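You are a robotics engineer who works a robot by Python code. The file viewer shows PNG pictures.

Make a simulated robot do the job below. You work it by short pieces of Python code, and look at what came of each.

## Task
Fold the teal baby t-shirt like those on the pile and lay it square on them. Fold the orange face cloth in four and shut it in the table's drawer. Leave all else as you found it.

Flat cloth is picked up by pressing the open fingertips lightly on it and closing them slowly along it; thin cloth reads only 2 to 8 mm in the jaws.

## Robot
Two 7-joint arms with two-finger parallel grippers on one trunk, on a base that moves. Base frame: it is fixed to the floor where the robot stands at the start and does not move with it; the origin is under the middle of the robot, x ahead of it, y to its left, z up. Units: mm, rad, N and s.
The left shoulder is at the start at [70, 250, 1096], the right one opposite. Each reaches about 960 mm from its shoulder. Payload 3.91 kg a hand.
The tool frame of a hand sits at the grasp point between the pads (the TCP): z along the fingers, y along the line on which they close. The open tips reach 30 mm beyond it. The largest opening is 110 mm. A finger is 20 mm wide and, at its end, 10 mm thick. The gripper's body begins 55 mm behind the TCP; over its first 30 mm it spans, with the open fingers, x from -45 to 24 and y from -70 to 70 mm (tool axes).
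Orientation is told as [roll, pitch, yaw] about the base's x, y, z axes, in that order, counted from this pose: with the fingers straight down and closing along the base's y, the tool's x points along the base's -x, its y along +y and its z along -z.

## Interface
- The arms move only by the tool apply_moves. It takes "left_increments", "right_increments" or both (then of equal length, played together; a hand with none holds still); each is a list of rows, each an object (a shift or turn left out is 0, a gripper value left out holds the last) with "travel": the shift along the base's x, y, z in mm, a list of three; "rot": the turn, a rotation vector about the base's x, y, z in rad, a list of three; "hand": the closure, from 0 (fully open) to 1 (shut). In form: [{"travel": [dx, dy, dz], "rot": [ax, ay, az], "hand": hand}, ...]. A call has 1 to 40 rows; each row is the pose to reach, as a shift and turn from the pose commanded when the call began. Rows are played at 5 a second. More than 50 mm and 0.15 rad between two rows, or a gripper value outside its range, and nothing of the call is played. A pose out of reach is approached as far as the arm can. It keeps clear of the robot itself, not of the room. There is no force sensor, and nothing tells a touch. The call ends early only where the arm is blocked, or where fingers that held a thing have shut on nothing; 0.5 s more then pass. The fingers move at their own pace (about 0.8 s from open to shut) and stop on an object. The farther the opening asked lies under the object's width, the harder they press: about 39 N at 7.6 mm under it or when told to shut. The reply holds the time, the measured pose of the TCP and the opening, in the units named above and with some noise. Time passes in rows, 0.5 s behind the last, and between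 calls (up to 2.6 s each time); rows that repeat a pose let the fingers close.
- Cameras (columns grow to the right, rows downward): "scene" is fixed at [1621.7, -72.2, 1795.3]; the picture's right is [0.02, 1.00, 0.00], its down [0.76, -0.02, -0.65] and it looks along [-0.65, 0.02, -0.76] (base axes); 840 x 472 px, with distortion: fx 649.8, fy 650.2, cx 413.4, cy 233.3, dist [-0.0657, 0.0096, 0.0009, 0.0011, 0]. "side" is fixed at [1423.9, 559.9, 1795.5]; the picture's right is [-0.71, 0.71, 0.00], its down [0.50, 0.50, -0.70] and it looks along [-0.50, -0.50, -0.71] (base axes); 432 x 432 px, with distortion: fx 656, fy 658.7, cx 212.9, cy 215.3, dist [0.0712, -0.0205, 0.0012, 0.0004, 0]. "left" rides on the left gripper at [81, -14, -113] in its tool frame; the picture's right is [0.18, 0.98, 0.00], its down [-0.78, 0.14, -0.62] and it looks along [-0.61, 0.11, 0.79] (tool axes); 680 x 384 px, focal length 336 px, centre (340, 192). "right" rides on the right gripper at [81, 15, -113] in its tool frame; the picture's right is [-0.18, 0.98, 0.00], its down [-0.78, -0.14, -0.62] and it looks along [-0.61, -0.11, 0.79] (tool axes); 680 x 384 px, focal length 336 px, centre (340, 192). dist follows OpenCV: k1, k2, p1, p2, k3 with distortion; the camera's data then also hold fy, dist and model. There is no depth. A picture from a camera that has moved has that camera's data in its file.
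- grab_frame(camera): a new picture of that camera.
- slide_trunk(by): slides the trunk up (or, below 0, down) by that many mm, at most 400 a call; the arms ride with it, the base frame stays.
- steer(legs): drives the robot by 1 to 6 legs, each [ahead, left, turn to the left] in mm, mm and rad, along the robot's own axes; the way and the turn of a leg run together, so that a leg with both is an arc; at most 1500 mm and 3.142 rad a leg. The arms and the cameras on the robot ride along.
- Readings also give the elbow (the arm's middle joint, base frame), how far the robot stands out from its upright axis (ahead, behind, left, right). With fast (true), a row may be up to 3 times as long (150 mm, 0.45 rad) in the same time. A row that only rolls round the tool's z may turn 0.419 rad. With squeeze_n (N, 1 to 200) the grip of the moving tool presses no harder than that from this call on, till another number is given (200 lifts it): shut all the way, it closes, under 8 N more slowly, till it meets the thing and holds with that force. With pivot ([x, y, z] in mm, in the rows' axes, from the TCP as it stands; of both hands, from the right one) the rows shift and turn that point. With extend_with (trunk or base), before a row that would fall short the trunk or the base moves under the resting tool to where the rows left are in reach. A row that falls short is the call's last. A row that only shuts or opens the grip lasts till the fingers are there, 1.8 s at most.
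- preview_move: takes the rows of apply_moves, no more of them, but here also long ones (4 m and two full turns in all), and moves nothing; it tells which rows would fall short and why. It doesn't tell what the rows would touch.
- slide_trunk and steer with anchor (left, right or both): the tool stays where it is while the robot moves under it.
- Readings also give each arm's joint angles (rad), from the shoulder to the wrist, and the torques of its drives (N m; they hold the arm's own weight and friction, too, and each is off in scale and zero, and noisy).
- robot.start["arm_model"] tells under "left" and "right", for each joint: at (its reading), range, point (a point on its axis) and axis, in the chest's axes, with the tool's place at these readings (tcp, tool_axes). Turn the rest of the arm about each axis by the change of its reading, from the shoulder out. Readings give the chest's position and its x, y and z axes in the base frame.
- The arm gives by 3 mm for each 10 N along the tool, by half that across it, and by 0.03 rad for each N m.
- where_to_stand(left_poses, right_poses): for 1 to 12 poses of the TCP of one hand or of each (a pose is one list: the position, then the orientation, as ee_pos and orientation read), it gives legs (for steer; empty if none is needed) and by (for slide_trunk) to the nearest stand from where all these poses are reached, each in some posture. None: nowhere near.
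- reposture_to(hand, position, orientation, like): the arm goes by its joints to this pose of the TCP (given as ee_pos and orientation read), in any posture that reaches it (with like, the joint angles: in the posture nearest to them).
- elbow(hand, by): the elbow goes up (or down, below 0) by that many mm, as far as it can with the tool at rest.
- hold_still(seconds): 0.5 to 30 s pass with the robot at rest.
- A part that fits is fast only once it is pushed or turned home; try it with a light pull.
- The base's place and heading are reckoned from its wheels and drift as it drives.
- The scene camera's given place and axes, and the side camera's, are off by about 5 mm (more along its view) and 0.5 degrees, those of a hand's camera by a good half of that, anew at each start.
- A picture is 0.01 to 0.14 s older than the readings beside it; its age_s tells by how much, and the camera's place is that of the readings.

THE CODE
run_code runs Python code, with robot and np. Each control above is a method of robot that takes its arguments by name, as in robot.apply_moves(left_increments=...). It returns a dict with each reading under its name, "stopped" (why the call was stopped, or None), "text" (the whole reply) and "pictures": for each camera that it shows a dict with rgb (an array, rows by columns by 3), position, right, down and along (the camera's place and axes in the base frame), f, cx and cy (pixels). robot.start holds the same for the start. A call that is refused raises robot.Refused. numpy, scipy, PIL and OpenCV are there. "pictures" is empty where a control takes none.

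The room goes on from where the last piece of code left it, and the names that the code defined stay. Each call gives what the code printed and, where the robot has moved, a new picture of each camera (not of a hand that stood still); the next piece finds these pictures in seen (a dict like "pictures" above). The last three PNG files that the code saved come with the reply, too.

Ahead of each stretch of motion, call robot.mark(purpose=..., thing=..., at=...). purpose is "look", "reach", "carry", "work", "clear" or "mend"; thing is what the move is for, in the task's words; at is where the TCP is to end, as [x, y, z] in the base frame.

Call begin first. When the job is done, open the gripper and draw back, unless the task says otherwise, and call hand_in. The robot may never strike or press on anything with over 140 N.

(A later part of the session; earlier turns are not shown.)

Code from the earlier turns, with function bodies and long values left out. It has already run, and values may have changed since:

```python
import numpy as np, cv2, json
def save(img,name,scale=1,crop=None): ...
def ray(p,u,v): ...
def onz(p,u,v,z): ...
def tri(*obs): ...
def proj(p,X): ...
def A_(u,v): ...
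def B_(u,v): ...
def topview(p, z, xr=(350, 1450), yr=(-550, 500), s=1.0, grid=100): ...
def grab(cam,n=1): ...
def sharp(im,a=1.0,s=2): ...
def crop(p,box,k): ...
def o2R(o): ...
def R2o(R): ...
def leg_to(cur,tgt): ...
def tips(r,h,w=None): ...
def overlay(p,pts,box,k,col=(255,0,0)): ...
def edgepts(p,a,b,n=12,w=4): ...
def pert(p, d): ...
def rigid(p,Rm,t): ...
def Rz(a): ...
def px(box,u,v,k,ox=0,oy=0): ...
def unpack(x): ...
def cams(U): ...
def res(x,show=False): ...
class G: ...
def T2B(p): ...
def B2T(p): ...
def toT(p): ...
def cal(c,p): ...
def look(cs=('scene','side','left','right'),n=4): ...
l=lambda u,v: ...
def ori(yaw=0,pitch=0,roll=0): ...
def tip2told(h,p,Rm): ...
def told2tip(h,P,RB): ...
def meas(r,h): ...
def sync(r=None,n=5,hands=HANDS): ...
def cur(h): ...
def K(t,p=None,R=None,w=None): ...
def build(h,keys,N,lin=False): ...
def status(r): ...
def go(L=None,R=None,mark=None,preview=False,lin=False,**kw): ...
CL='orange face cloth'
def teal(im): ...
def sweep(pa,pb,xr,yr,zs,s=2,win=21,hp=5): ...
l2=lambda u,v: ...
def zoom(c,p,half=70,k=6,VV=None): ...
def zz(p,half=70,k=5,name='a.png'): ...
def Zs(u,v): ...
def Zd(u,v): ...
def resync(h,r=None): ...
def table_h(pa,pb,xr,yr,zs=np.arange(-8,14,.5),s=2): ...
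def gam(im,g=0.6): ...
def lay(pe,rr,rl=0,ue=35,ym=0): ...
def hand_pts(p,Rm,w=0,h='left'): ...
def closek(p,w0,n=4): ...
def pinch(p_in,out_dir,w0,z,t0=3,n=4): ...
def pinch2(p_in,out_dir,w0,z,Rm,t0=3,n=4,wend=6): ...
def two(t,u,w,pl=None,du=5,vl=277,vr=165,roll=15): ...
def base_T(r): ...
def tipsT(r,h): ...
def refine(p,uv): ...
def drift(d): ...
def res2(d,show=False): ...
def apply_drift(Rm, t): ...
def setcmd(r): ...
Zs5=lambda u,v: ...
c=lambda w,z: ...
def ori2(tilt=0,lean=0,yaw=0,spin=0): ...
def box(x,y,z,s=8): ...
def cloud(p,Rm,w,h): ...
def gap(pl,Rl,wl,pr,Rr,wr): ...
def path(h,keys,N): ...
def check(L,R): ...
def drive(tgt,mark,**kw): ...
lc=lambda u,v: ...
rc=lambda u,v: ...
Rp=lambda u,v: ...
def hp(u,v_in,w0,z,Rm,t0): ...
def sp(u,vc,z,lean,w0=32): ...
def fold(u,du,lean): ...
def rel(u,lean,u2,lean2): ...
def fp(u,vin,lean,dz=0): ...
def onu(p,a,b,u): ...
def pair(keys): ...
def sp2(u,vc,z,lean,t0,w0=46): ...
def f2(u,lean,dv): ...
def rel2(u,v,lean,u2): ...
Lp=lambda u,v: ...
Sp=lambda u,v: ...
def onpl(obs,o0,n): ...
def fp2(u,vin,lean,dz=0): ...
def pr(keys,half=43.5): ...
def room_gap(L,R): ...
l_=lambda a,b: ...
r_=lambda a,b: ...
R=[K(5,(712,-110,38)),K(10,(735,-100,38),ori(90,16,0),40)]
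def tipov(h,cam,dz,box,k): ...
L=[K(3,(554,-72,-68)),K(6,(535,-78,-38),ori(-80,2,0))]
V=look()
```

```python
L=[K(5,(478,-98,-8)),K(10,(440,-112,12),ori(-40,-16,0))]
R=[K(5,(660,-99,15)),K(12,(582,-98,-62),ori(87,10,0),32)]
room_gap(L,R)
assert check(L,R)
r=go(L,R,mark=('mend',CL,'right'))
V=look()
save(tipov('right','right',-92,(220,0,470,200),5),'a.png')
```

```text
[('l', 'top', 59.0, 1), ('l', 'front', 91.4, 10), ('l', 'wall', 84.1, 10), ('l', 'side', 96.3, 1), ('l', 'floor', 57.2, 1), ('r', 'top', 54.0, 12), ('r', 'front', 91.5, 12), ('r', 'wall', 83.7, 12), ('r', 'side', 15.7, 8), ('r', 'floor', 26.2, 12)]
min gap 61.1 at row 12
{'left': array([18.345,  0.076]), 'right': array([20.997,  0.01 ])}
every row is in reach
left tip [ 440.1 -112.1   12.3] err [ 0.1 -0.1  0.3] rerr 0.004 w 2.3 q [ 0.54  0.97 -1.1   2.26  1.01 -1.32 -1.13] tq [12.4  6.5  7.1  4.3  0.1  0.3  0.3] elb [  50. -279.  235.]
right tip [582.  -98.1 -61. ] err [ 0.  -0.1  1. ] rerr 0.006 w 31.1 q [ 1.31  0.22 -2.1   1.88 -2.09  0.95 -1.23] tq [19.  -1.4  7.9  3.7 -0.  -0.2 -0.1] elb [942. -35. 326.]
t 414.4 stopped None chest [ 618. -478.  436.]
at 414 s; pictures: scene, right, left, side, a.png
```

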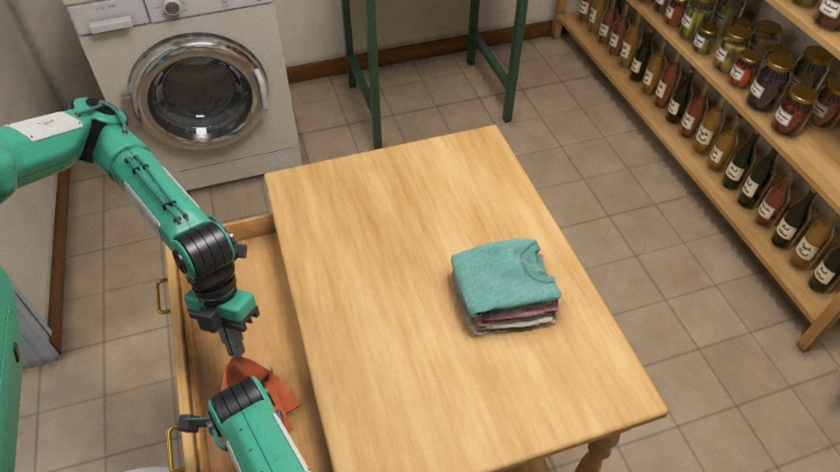

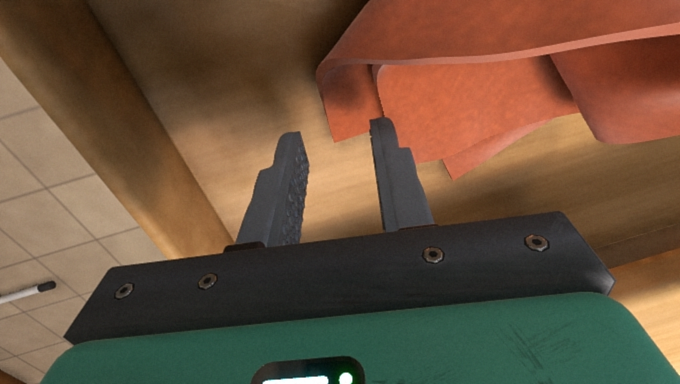

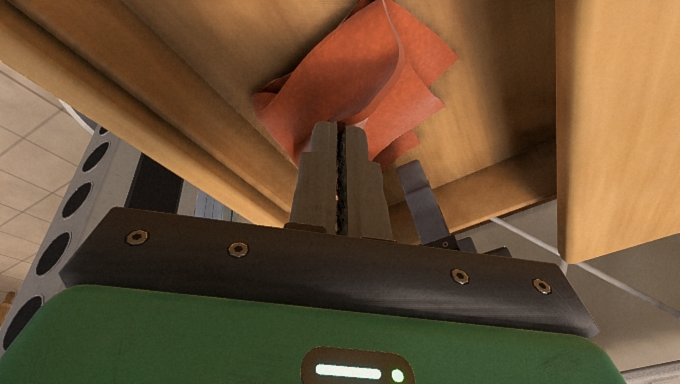

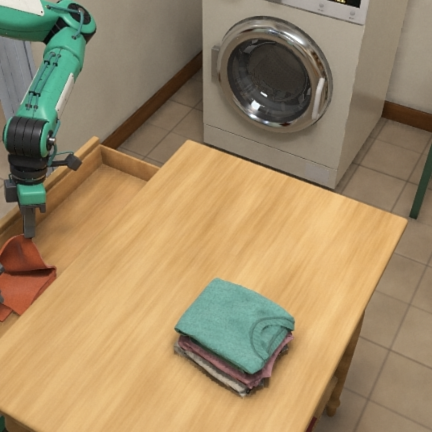

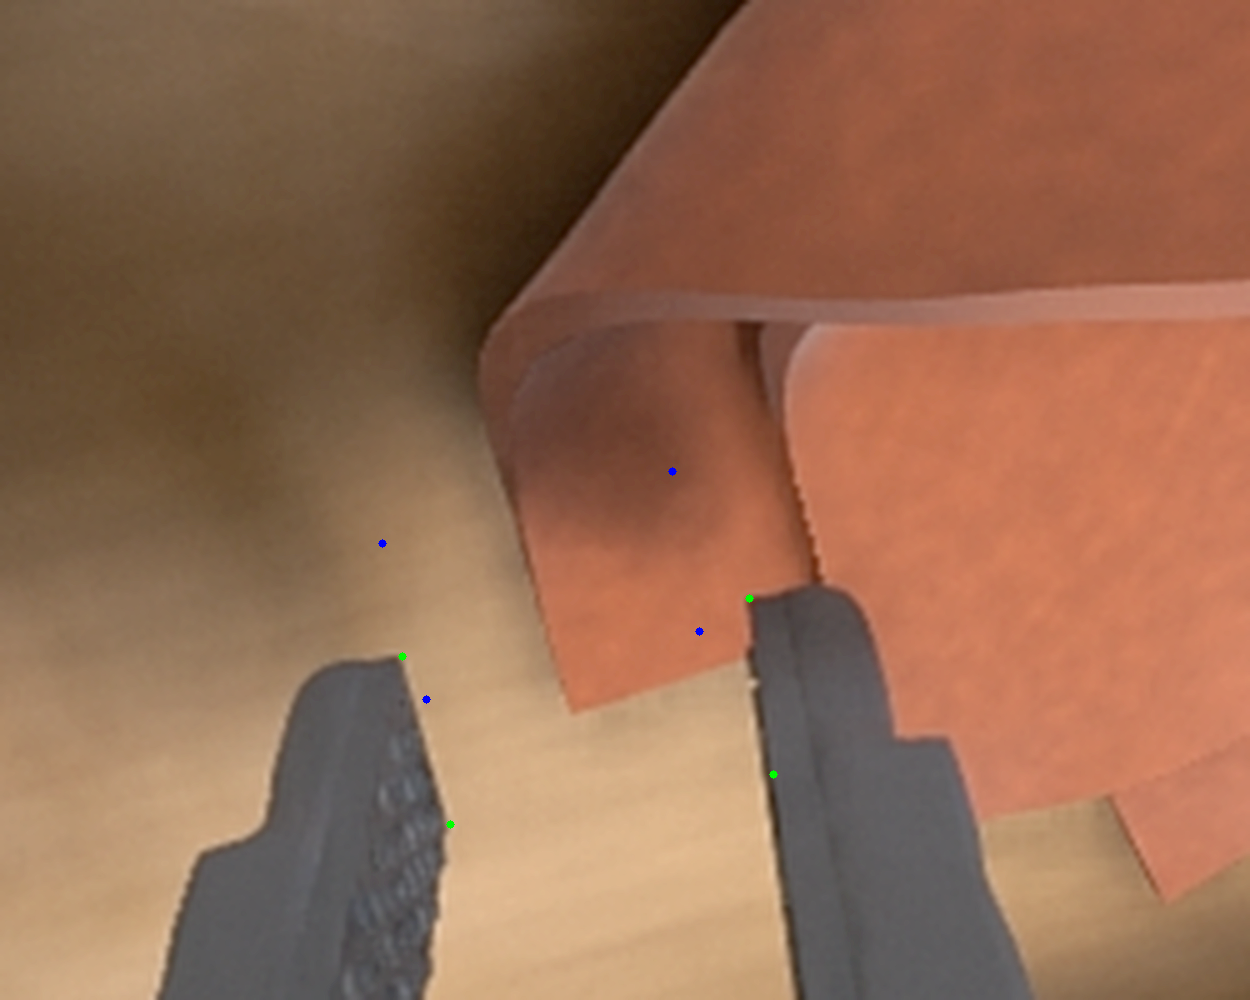

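```python
q=lambda a,b,z:onz(V['right'],220+(a+.5)/5-.5,(b+.5)/5-.5,z).round(1)
print('D',q(573,712,-91),'edge',q(512,490,-91),'far edge',q(745,660,-91),'B edge',q(823,583,-86),q(790,430,-84))
save(np.hstack([zoom('scene',(500,-110,-50),70,5),zoom('side',(500,-110,-50),70,5)]),'b.png')
```

```text
D [582.9 -83.  -91. ] edge [ 582.7 -110.3  -91. ] far edge [562.2 -83.1 -91. ] B edge [552.8 -92.1 -86. ] [ 554.  -110.6  -84. ]
at 414 s; pictures: b.png
```

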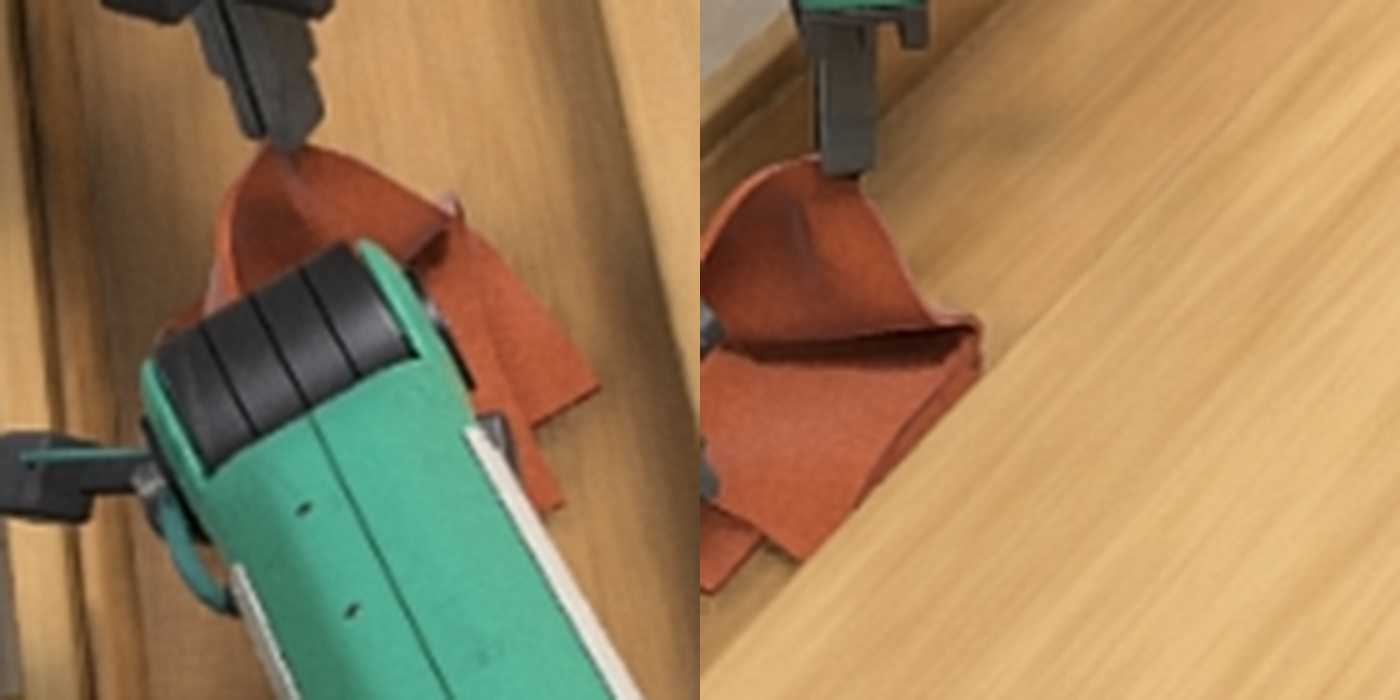

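```python
R=pinch2((564.5,-94.5),(1,0),28,-94.5,ori(90,5,0),t0=4,n=4)
r=go(None,R,mark=('mend',CL,'right'))
V=look(('right',))
save(sharp(gam(crop(V['right'],(220,0,470,200),4),0.75)),'a.png')
L=[K(5,(428,-112,40))]
R=[K(2,(567,-95,-80)),K(5,(580,-100,-40),ori(75,5,0))]
r=go(L,R,mark=('mend',CL,'right'))
V=look()
```

```text
left tip [ 440.  -112.4   12.2] err [ 0.  -0.4  0.2] rerr 0.004 w 2.3 q [ 0.54  0.97 -1.1   2.26  1.01 -1.32 -1.13] tq [12.7  7.   6.   4.1  0.1  0.3  0.2] elb [  50. -279.  235.]
right tip [566.  -94.4 -91.8] err [-0.5  0.1  2.7] rerr 0.005 w 3.5 q [ 1.28  0.11 -2.12  1.75 -2.03  1.   -1.31] tq [17.9 -1.5  6.4  2.6 -0.  -0.2 -0. ] elb [899. -33. 312.]
t 416.8 stopped None chest [ 618. -479.  436.]
left tip [ 428.5 -111.6   40.1] err [0.5 0.4 0.1] rerr 0.004 w 2.3 q [ 0.57  1.02 -1.06  2.31  1.08 -1.34 -1.13] tq [12.   7.   6.5  4.2  0.2  0.3  0.2] elb [  39. -280.  252.]
right tip [ 580.3 -100.2  -39.1] err [ 0.3 -0.2  0.9] rerr 0.002 w 2.5 q [ 1.34  0.18 -2.05  1.89 -2.02  1.08 -1.02] tq [19.6 -0.5  8.3  3.9 -0.1  0.   0.1] elb [927. -30. 335.]
t 418.3 stopped None chest [ 618. -479.  436.]
at 418 s; pictures: scene, right, left, side, a.png
```

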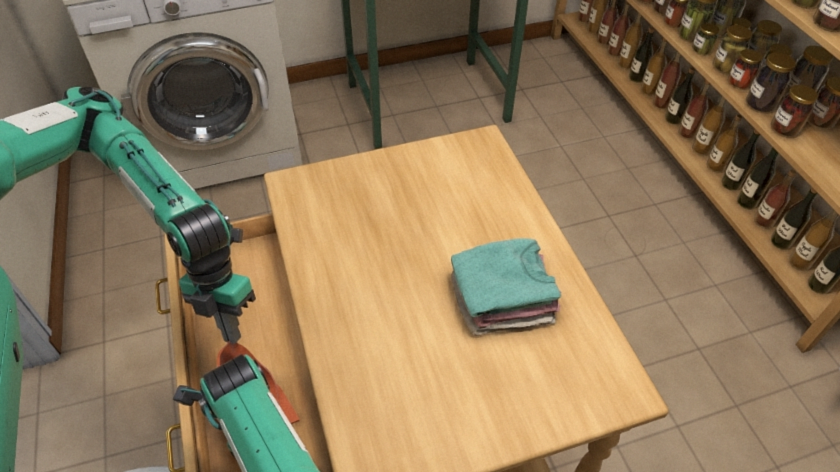

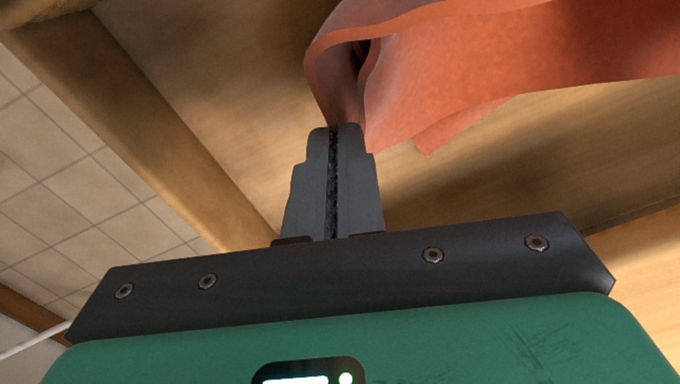

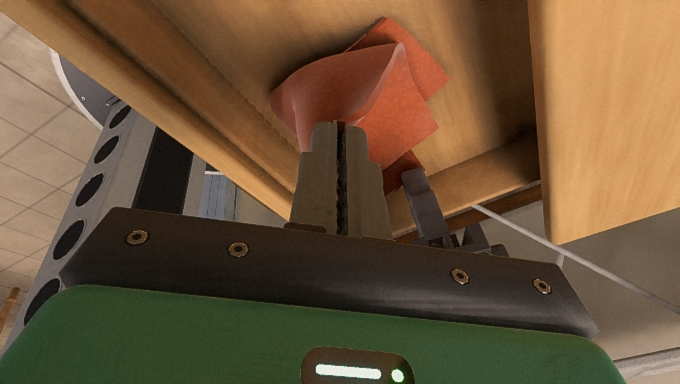

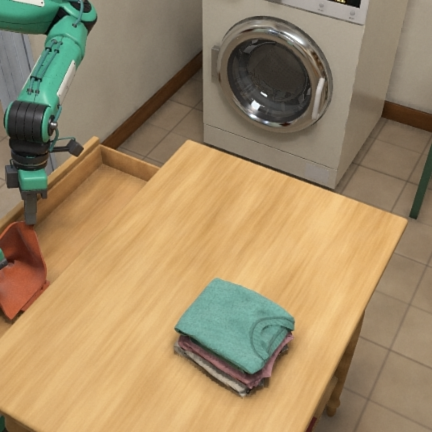

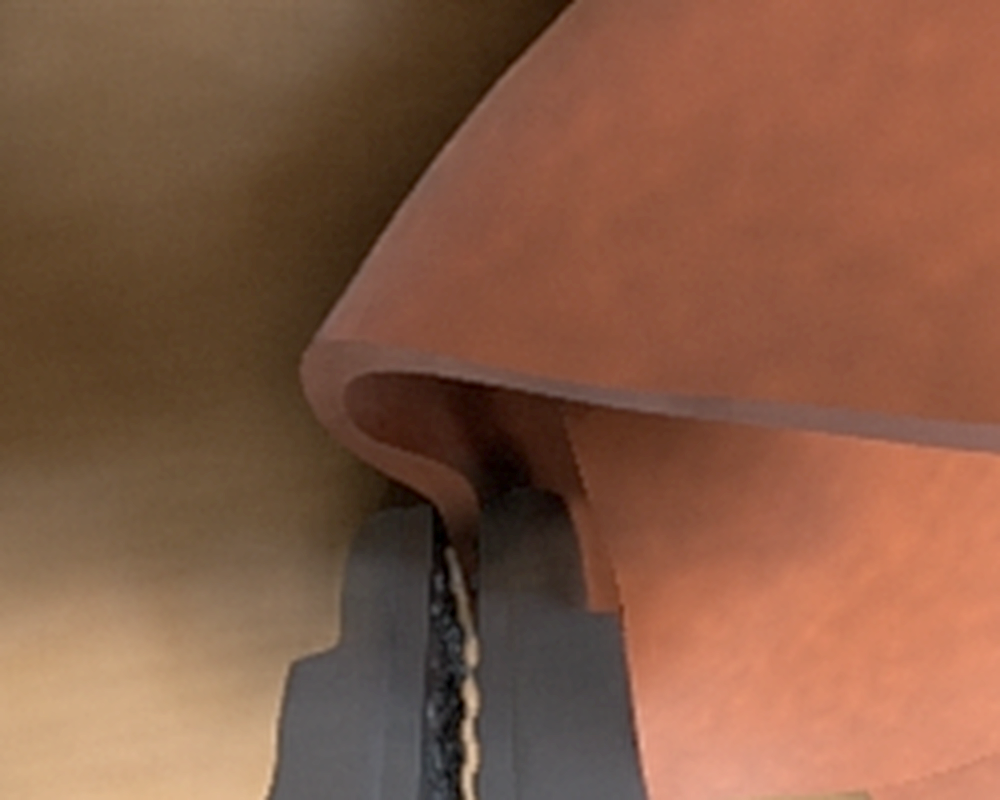

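```python
def p2(keys,half=109,lean=0):
    L=[];R=[]
    for t,uc,v,w,tilt in keys:
        L.append(K(t,(uc-half,v,w),None if tilt is None else ori(0,-lean,tilt)))
        R.append(K(t,(uc+half,v,w),None if tilt is None else ori(0,lean,tilt)))
    return L,R
L,R=p2([(16,450,-130,170,0),(20,450,-170,146,0),(26,450,-110,80,0),(30,450,-48,20,0),(34,450,-100,-10,3),(39,450,-150,-70,7)])
q=go(L,R,preview=True)
def toldpose(h,p,Rm):
    P,RB=tip2told(h,p,Rm);return [float(x) for x in P]+[float(x) for x in R2o(RB)]
Lp_=[toldpose('left',k[1],k[2]) for k in L];Rp_=[toldpose('right',k[1],k[2]) for k in R]
print(robot.where_to_stand(left_poses=Lp_,right_poses=Rp_)['text'])
print({k:v for k,v in G.r.items() if k not in('pictures','text')})
```

```text
{'left': array([26.473,  0.047]), 'right': array([26.473,  0.082])}
left hand would fall short: row 18, 19, 20, 21, 22 (row 18: joint 4 at its end (1 is at the shoulder); short by 13.0 mm and 0.0 rad; another posture of the arm reaches the last pose; with extend_with the robot looks for a place from which the rows are in reach)
legs: []
by: 100.0
{'stopped': None, 'time': 418.3, 'left_ee_pos': [1036.5, -363.8, 865.4], 'left_orientation': [0.183, -0.216, -0.443], 'left_width': 2.3, 'left_joint angles': [0.574, 1.016, -1.065, 2.306, 1.079, -1.342, -1.133], 'left_joint torques': [12.04, 6.97, 6.51, 4.15, 0.15, 0.28, 0.2], 'left_elbow': [714.0, -630.9, 1050.0], 'right_ee_pos': [1184.4, -310.9, 789.9], 'right_orientation': [0.086, 0.023, 1.588], 'right_width': 2.5, 'right_joint angles': [1.335, 0.185, -2.053, 1.89, -2.018, 1.082, -1.021], 'right_joint torques': [19.6, -0.54, 8.27, 3.87, -0.07, 0.03, 0.06], 'right_elbow': [1499.2, -147.0, 1133.1], "left joints allow a turn about the tool's z of": [1.92, -4.538], "right joints allow a turn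 about the tool's z of": [4.887, -2.269], 'trunk travel left (down, up)': [-670.0, 270.0], 'robot x, y, heading': [1326.6, -664.3, 1.846], 'stands out': [530.0, 290.0, 660.0, 380.0], 'chest position': [1325.2, -663.4, 1234.4], 'chest axes': [[-0.2718, 0.9623, -0.0032], [-0.9624, -0.2718, -0.0012], [-0.002, 0.0028, 1.0]]}
at 418 s; pictures: scene, side
```

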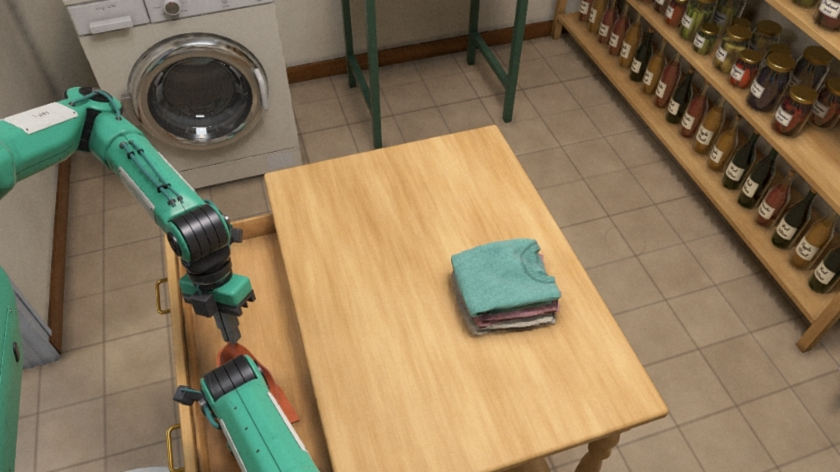

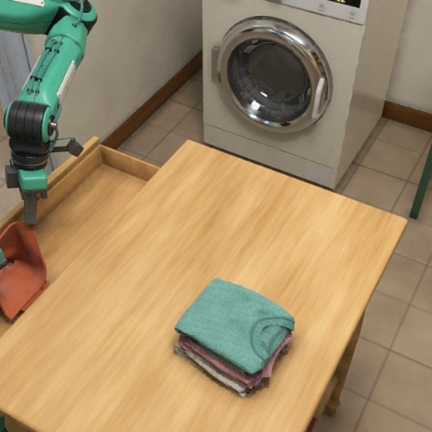

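```python
L=[K(6,(385,-115,85)),K(15,(343,-122,170),ori(0,0,-8))]
R=[K(6,(574,-110,55)),K(15,(557,-122,170),ori(0,0,-8))]
print([round(float(np.linalg.norm(a[0]-b[0]))) for a,b in zip(path('left',L,15),path('right',R,15))])
assert check(L,R)
r=go(L,R,mark=('mend',CL,'left'))
V=look()
zz((450,-122,50),half=100,k=3,name='b.png')
```

```text
[173, 174, 178, 182, 187, 191, 195, 198, 202, 205, 208, 211, 212, 214, 214]
min gap 56.8 at row 13
{'left': array([13.789,  0.052]), 'right': array([21.053,  0.088])}
every row is in reach
left tip [ 343.1 -122.3  169.4] err [ 0.1 -0.3 -0.6] rerr 0.003 w 2.3 q [ 0.84  1.1  -0.92  2.39  1.47 -1.84 -0.38] tq [13.5  6.2  7.3  0.4  0.1 -0.2  0.3] elb [  22. -256.  314.]
right tip [ 556.5 -122.3  170.6] err [-0.5 -0.3  0.6] rerr 0.004 w 2.5 q [ 1.53  0.16 -1.66  2.   -1.52  1.47  0.26] tq [20.   0.3  9.8  1.   0.2 -0.1  0. ] elb [914. -15. 417.]
t 421.9 stopped None chest [ 618. -478.  436.]
at 422 s; pictures: scene, right, left, side, b.png
```

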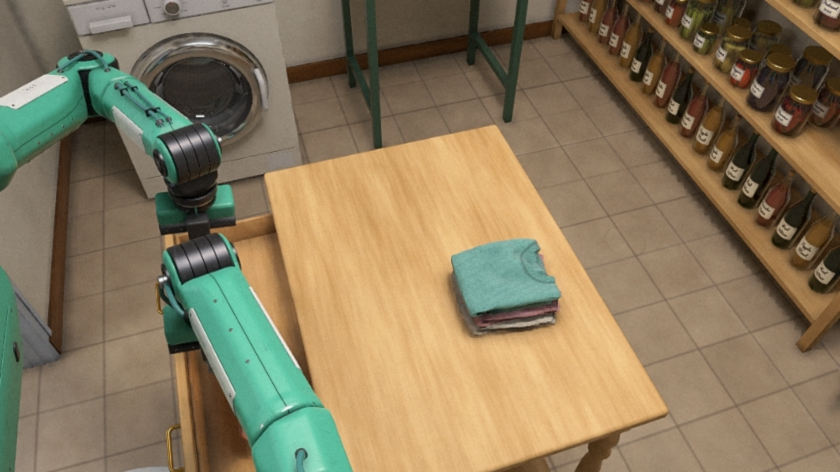

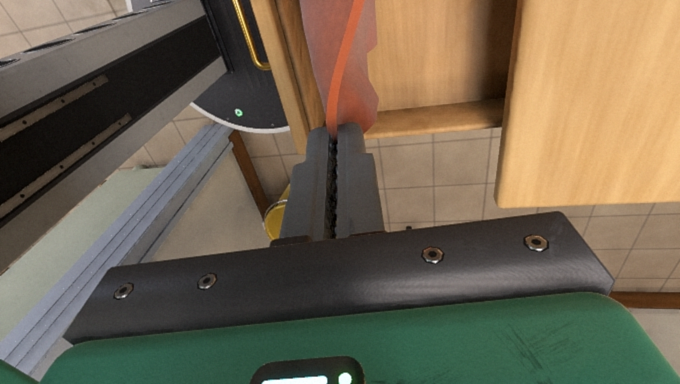

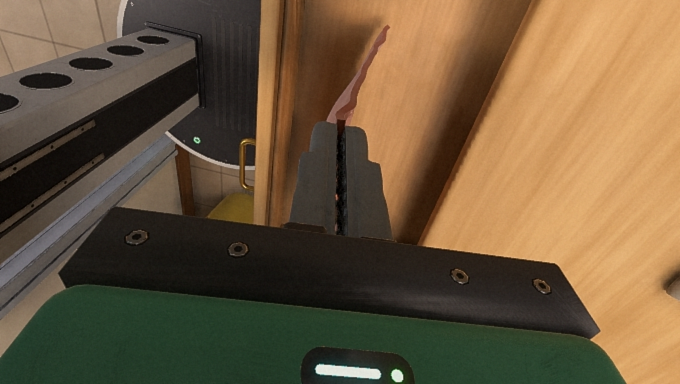

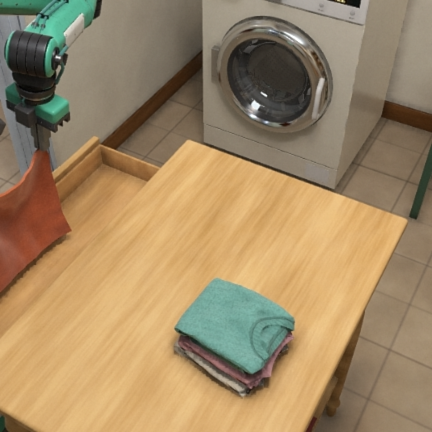

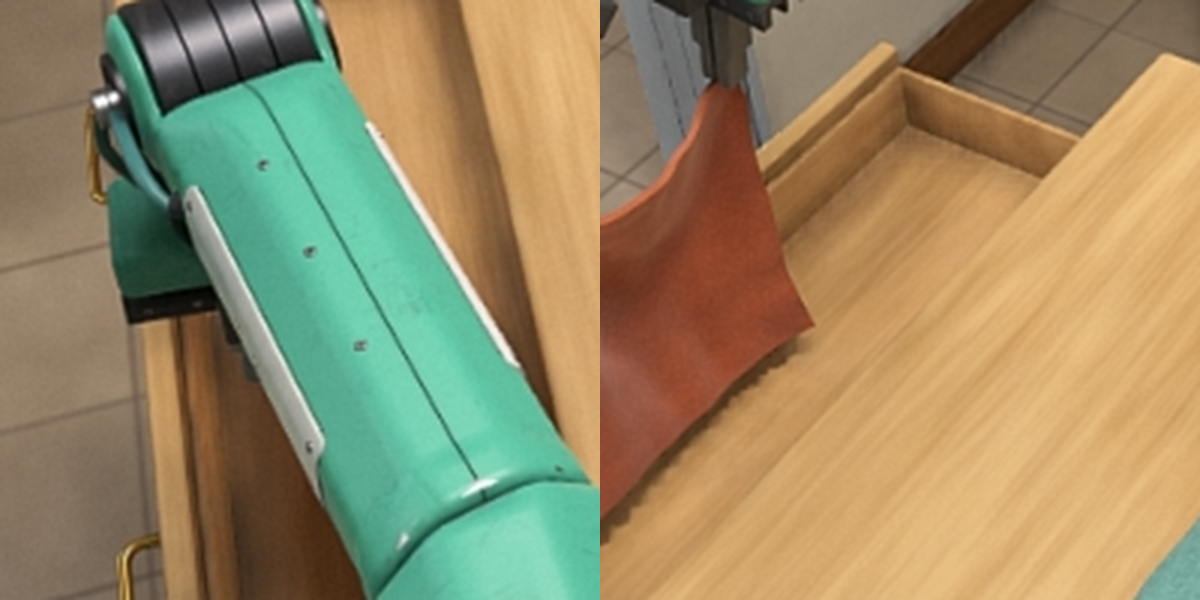

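```python
V=look(n=8)
save(np.hstack([sharp(crop(V['side'],(0,130,110,310),5)),sharp(gam(crop(V['right'],(270,0,420,180),5),0.8))]),'a.png')
save(sharp(gam(crop(V['left'],(290,0,440,180),5),0.8)),'b.png')
print(tri((V['left'],387,27),(V['side'],71,231)))
def onv(p,a,b,v):
    o,d=ray(p,a,b);return (o+d*(v-o[1])/d[1]).round(1)
for a,b in [(0,193),(20,183),(0,295),(40,256),(71,231)]: print((a,b),onv(V['side'],a,b,-122),onv(V['side'],a,b,-110))
```

```text
(array([ 333.2, -104.8,  -72.7]), [0.8, 0.8])
(0, 193) [ 470.  -122.   147.2] [ 478.9 -110.   160.1]
(20, 183) [ 419.4 -122.   132.5] [ 429.1 -110.   145.5]
(0, 295) [ 543.8 -122.   -78.1] [ 551.6 -110.   -61.8]
(40, 256) [ 420.9 -122.   -79.8] [ 430.5 -110.   -63.5]
(71, 231) [ 318.2 -122.   -95.5] [ 329.4 -110.   -79. ]
at 425 s; pictures: a.png, b.png
```

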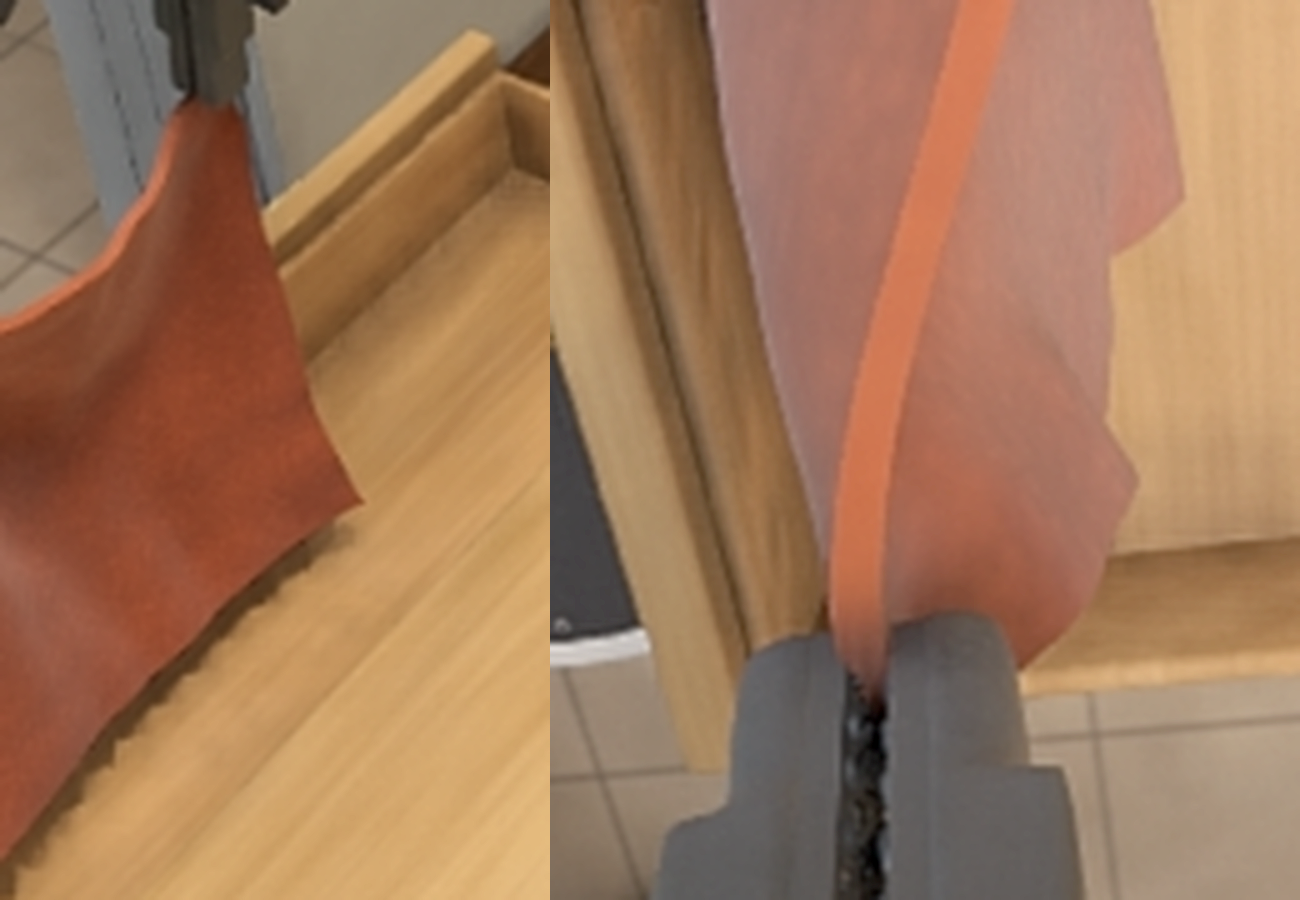

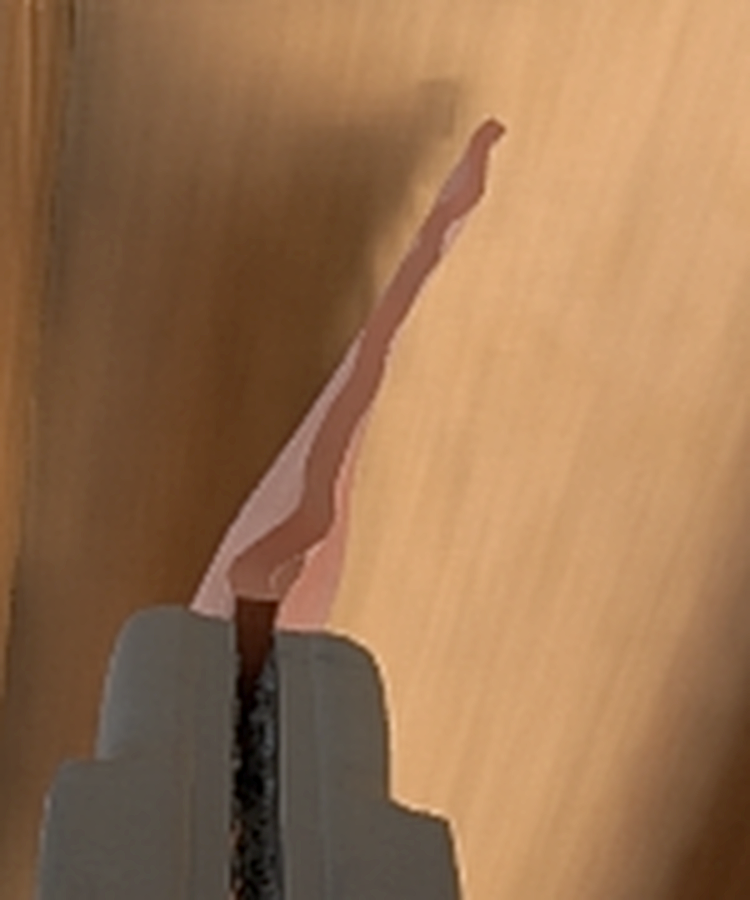

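```python
L,R=p2([(5,450,-176,170,-16),(8,450,-178,148,-18),(12,450,-135,131,-18)],half=113)
assert check(L,R)
r=go(L,R,mark=('work',CL,'left'))
V=look()
save(np.hstack([sharp(crop(V['side'],(0,130,110,310),5)),sharp(gam(crop(V['left'],(260,0,440,180),5),0.8))]),'a.png')
```

```text
min gap 59.1 at row 1
{'left': array([15.772,  0.028]), 'right': array([15.772,  0.028])}
every row is in reach
left tip [ 337.6 -134.5  130.8] err [ 0.6  0.5 -0.2] rerr 0.005 w 2.3 q [ 0.83  1.09 -1.03  2.29  1.52 -1.8  -0.43] tq [12.6  6.6  7.3  1.5  0.3 -0.   0.2] elb [  23. -257.  310.]
right tip [ 562.8 -135.2  131.5] err [-0.2 -0.2  0.5] rerr 0.004 w 2.5 q [ 1.42  0.19 -1.68  1.94 -1.45  1.44  0.16] tq [20.9 -0.1  9.5  2.7  0.3 -0.   0. ] elb [926. -21. 375.]
t 428.1 stopped None chest [ 618. -478.  436.]
at 428 s; pictures: scene, right, left, side, a.png
```

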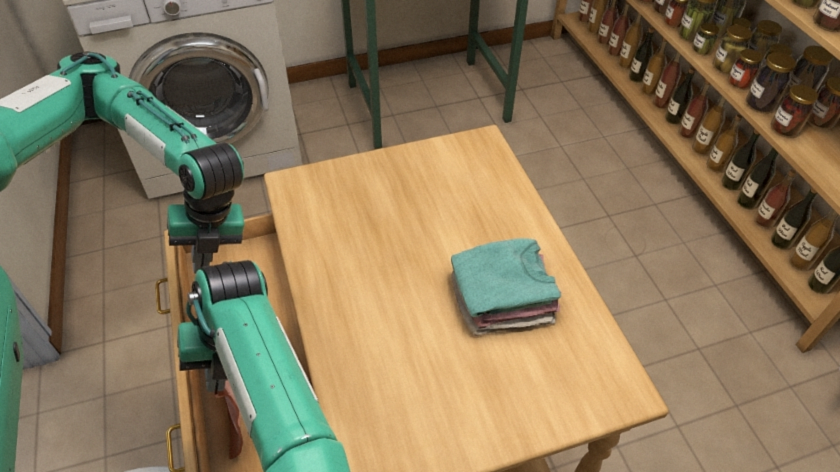

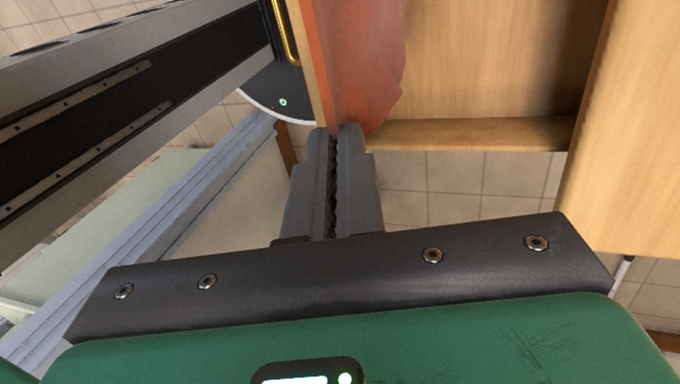

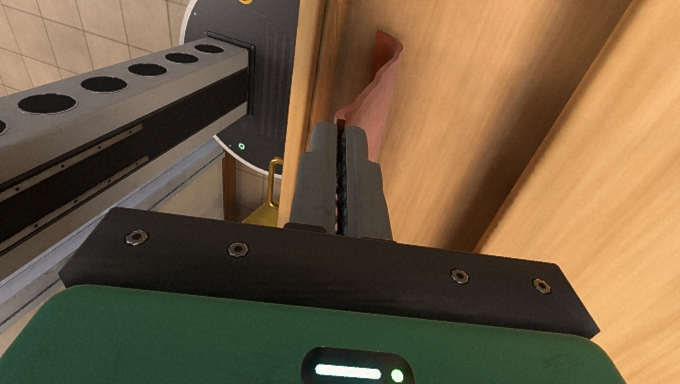

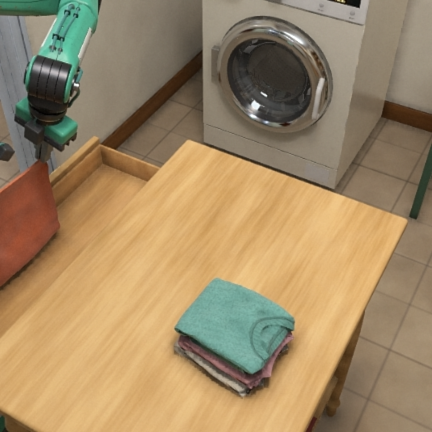

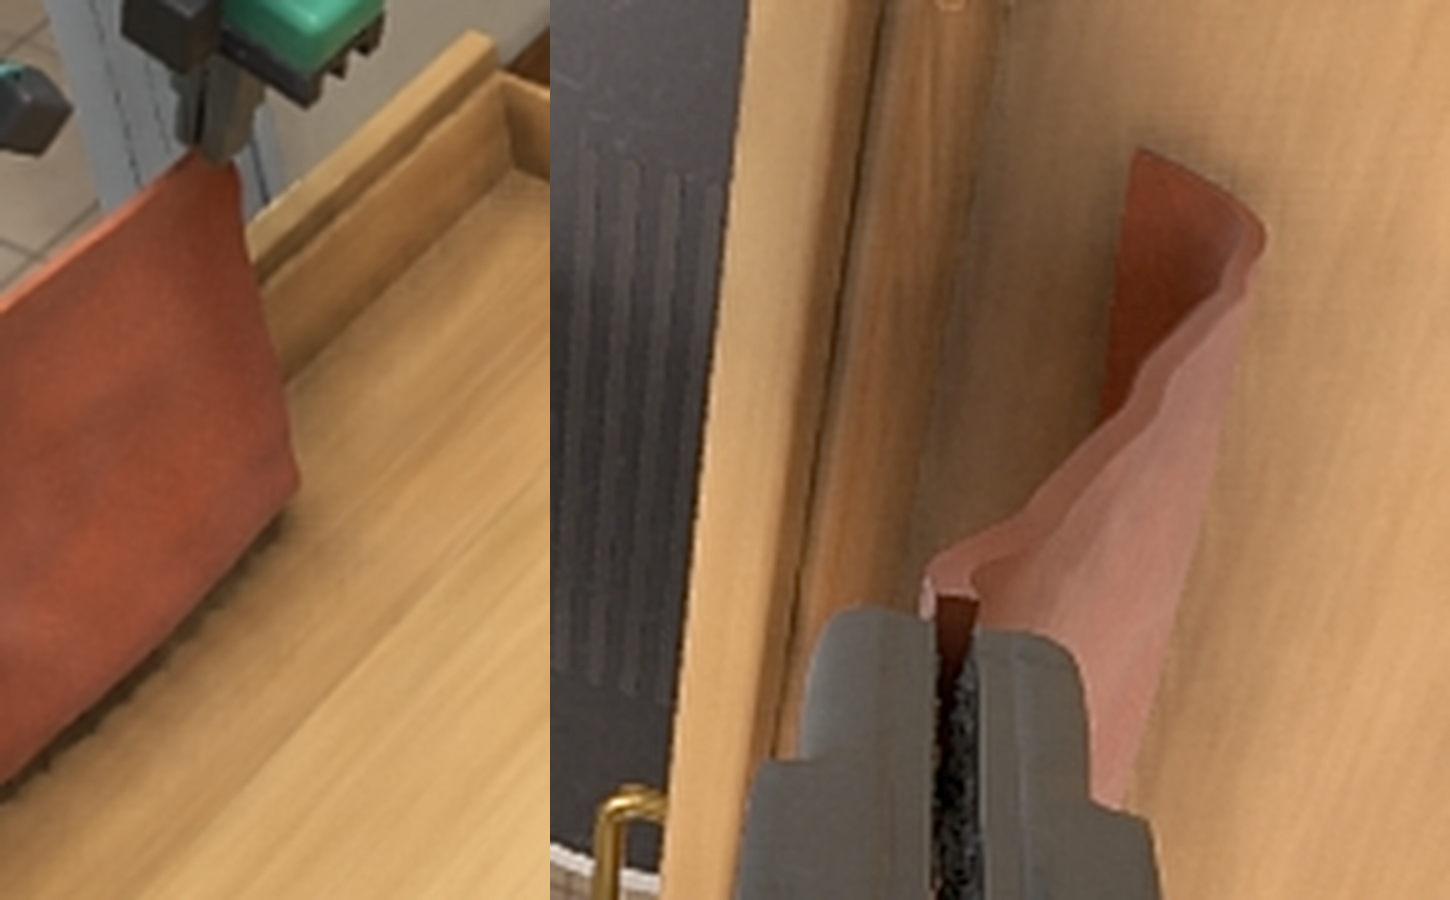

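```python
c0=onz(V['left'],378,29.6,-92);print(c0, onz(V['left'],370,84,-92))
L,R=p2([(5,450,-88,84,-12),(10,450,-46,36,-4)],half=113)
assert check(L,R)
r=go(L,R,mark=('work',CL,'left'))
V=look()
zz((450,-110,-60),half=90,k=4,name='b.png')
```

```text
[ 328.2871 -163.9045  -92.    ] [ 382.8403 -158.505   -92.    ]
min gap 69.7 at row 1
{'left': array([16.99 ,  0.028]), 'right': array([16.99 ,  0.028])}
every row is in reach
left tip [337.6 -46.4  35.7] err [ 0.6 -0.4 -0.3] rerr 0.007 w 2.3 q [ 0.74  1.01 -1.11  2.09  1.14 -1.58 -0.58] tq [14.8  6.7  7.7  2.7 -0.  -0.3  0.3] elb [  42. -250.  274.]
right tip [562.4 -46.2  36.4] err [-0.6 -0.2  0.4] rerr 0.007 w 2.3 q [ 1.37  0.17 -1.83  1.76 -1.75  1.32  0.06] tq [21.3 -1.   9.   2.4  0.1  0.1 -0. ] elb [918. -24. 353.]
t 431.7 stopped None chest [ 618. -478.  436.]
at 432 s; pictures: scene, right, left, side, b.png
```

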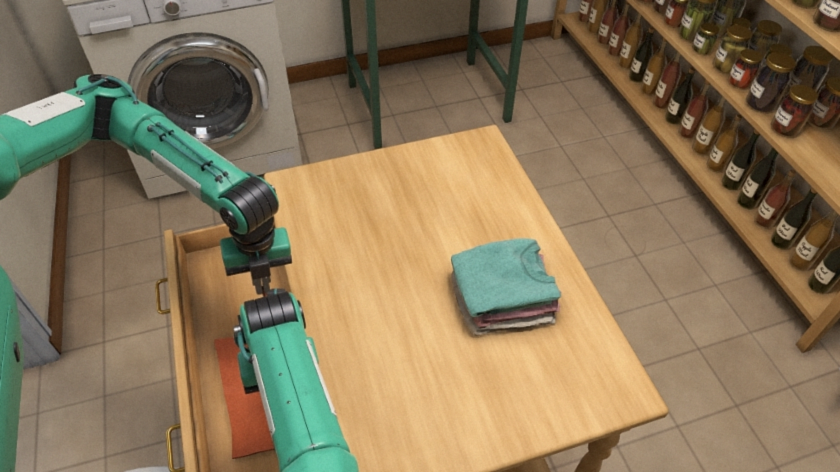

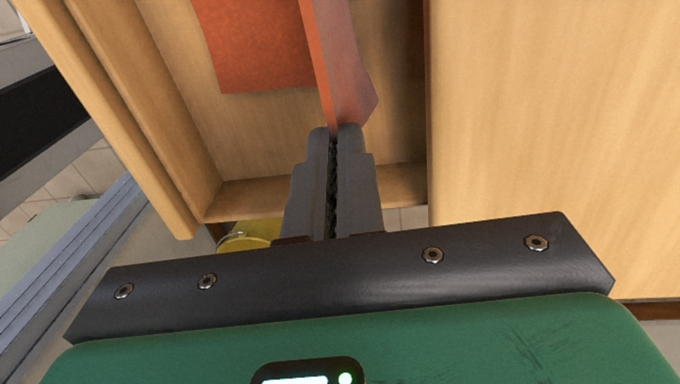

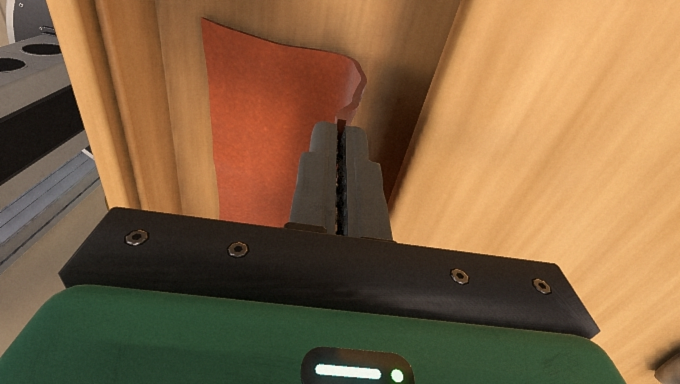

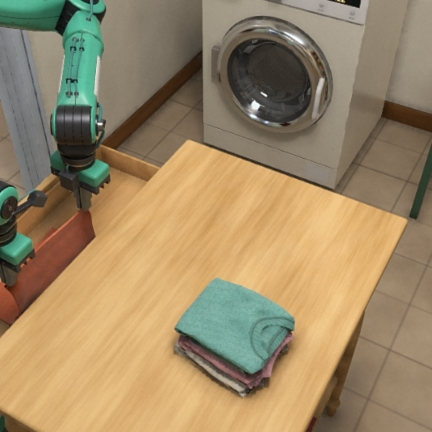

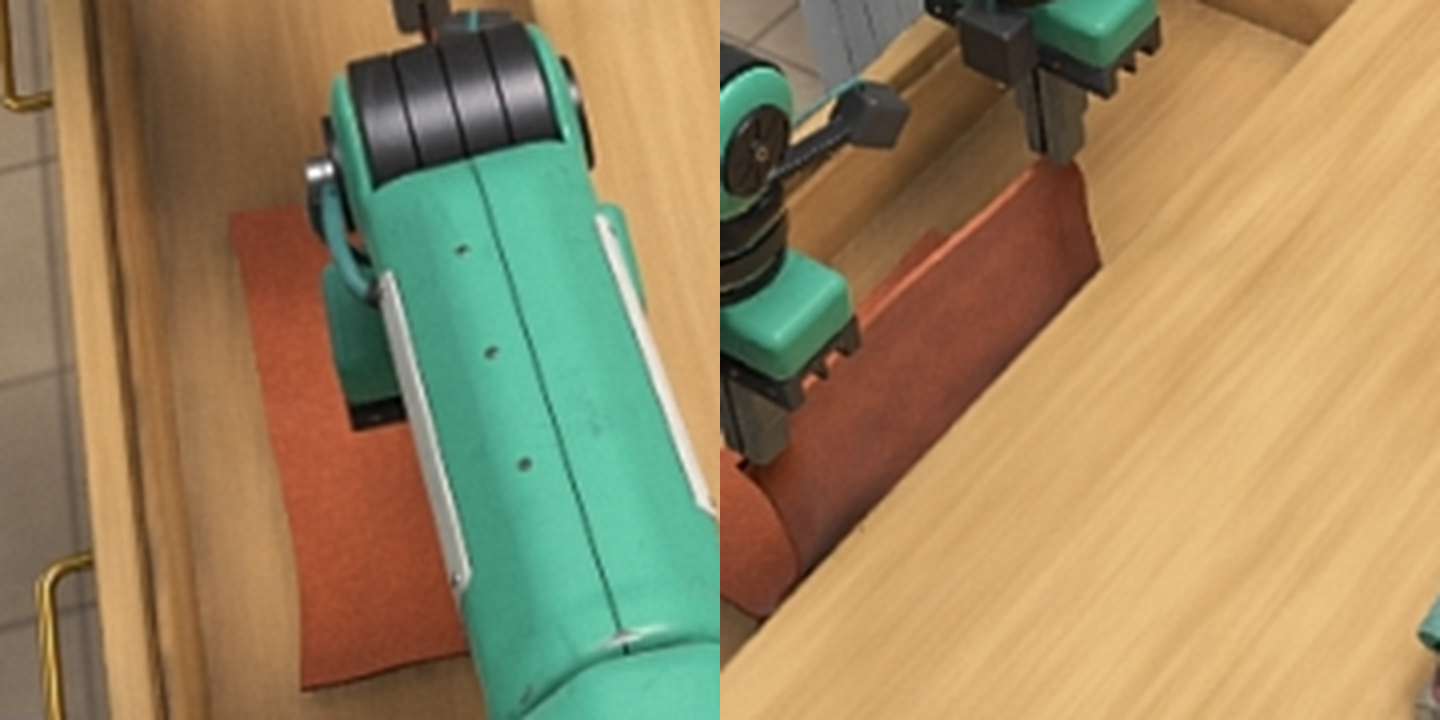

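```python
print('left corner',tri((V['left'],201.5,17),Zs(229,213)),onz(V['left'],201.5,17,-91).round(1))
print('right corner',tri((V['right'],221,93),Zs(302,689)),onz(V['right'],221,93,-91).round(1))
for a,b in [(260,38),(320,48),(208,80),(213,160),(220,215)]: print(onz(V['left'],a,b,-91).round(1))
for a,b in [(315,85),(193,0)]: print(onz(V['right'],a,b,-91).round(1))
for a,b in [(262,400),(290,520)]: print(onz(*Zs(a,b),-91).round(1))
```

```text
left corner (array([ 328.8, -163.8,  -95.9]), [2.2, 2.2]) [ 327.9 -159.5  -91. ]
right corner (array([ 576.2, -163.4,  -97.8]), [0.0, 0.0]) [ 573.9 -159.8  -91. ]
[ 333.6 -115.6  -91. ]
[331.3 -69.6 -91. ]
[ 375.3 -157.1  -91. ]
[ 454.9 -156.3  -91. ]
[ 526.9 -151.6  -91. ]
[579.  -78.4 -91. ]
[ 504.6 -152.1  -91. ]
[ 436.6 -161.8  -91. ]
[ 499.9 -157.1  -91. ]
at 432 s; pictures: none, as the robot has not moved
```

```python
L,R=p2([(4,451,-84,16,0),(8,451,-124,-28,6),(12,451,-141,-74,12)],half=112.5)
room_gap(L,R)
assert check(L,R)
r=go(L,R,mark=('work',CL,'left'))
V=look()
zz((450,-110,-60),half=90,k=4,name='b.png')
save(np.hstack([sharp(gam(crop(V[c],(250,0,450,200),4),0.8)) for c in('left','right')]),'a.png')
```

```text
[('l', 'top', 49.4, 1), ('l', 'front', 15.2, 12), ('l', 'wall', 28.1, 12), ('l', 'side', 276.9, 12), ('l', 'floor', 16.7, 12), ('r', 'top', 49.4, 1), ('r', 'front', 15.2, 12), ('r', 'wall', 28.1, 12), ('r', 'side', 61.4, 12), ('r', 'floor', 16.7, 12)]
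min gap 68.7 at row 4
{'left': array([16.597,  0.026]), 'right': array([16.597,  0.026])}
every row is in reach
left tip [ 339.  -141.4  -74.3] err [ 0.5 -0.4 -0.3] rerr 0.006 w 2.3 q [ 0.38  1.1  -1.26  2.25  0.47 -1.23 -0.31] tq [ 7.9  8.9  5.5  5.5 -0.2 -0.1  0.2] elb [  21. -333.  255.]
right tip [ 562.9 -140.6  -74. ] err [-0.6  0.4  0. ] rerr 0.004 w 2.3 q [ 1.19  0.05 -2.1   1.9  -2.33  1.33  0.54] tq [17.7 -2.   7.8  4.7 -0.1  0.2 -0.1] elb [874. -45. 279.]
t 434.8 stopped None chest [ 618. -479.  436.]
at 435 s; pictures: scene, right, left, side, b.png, a.png
```

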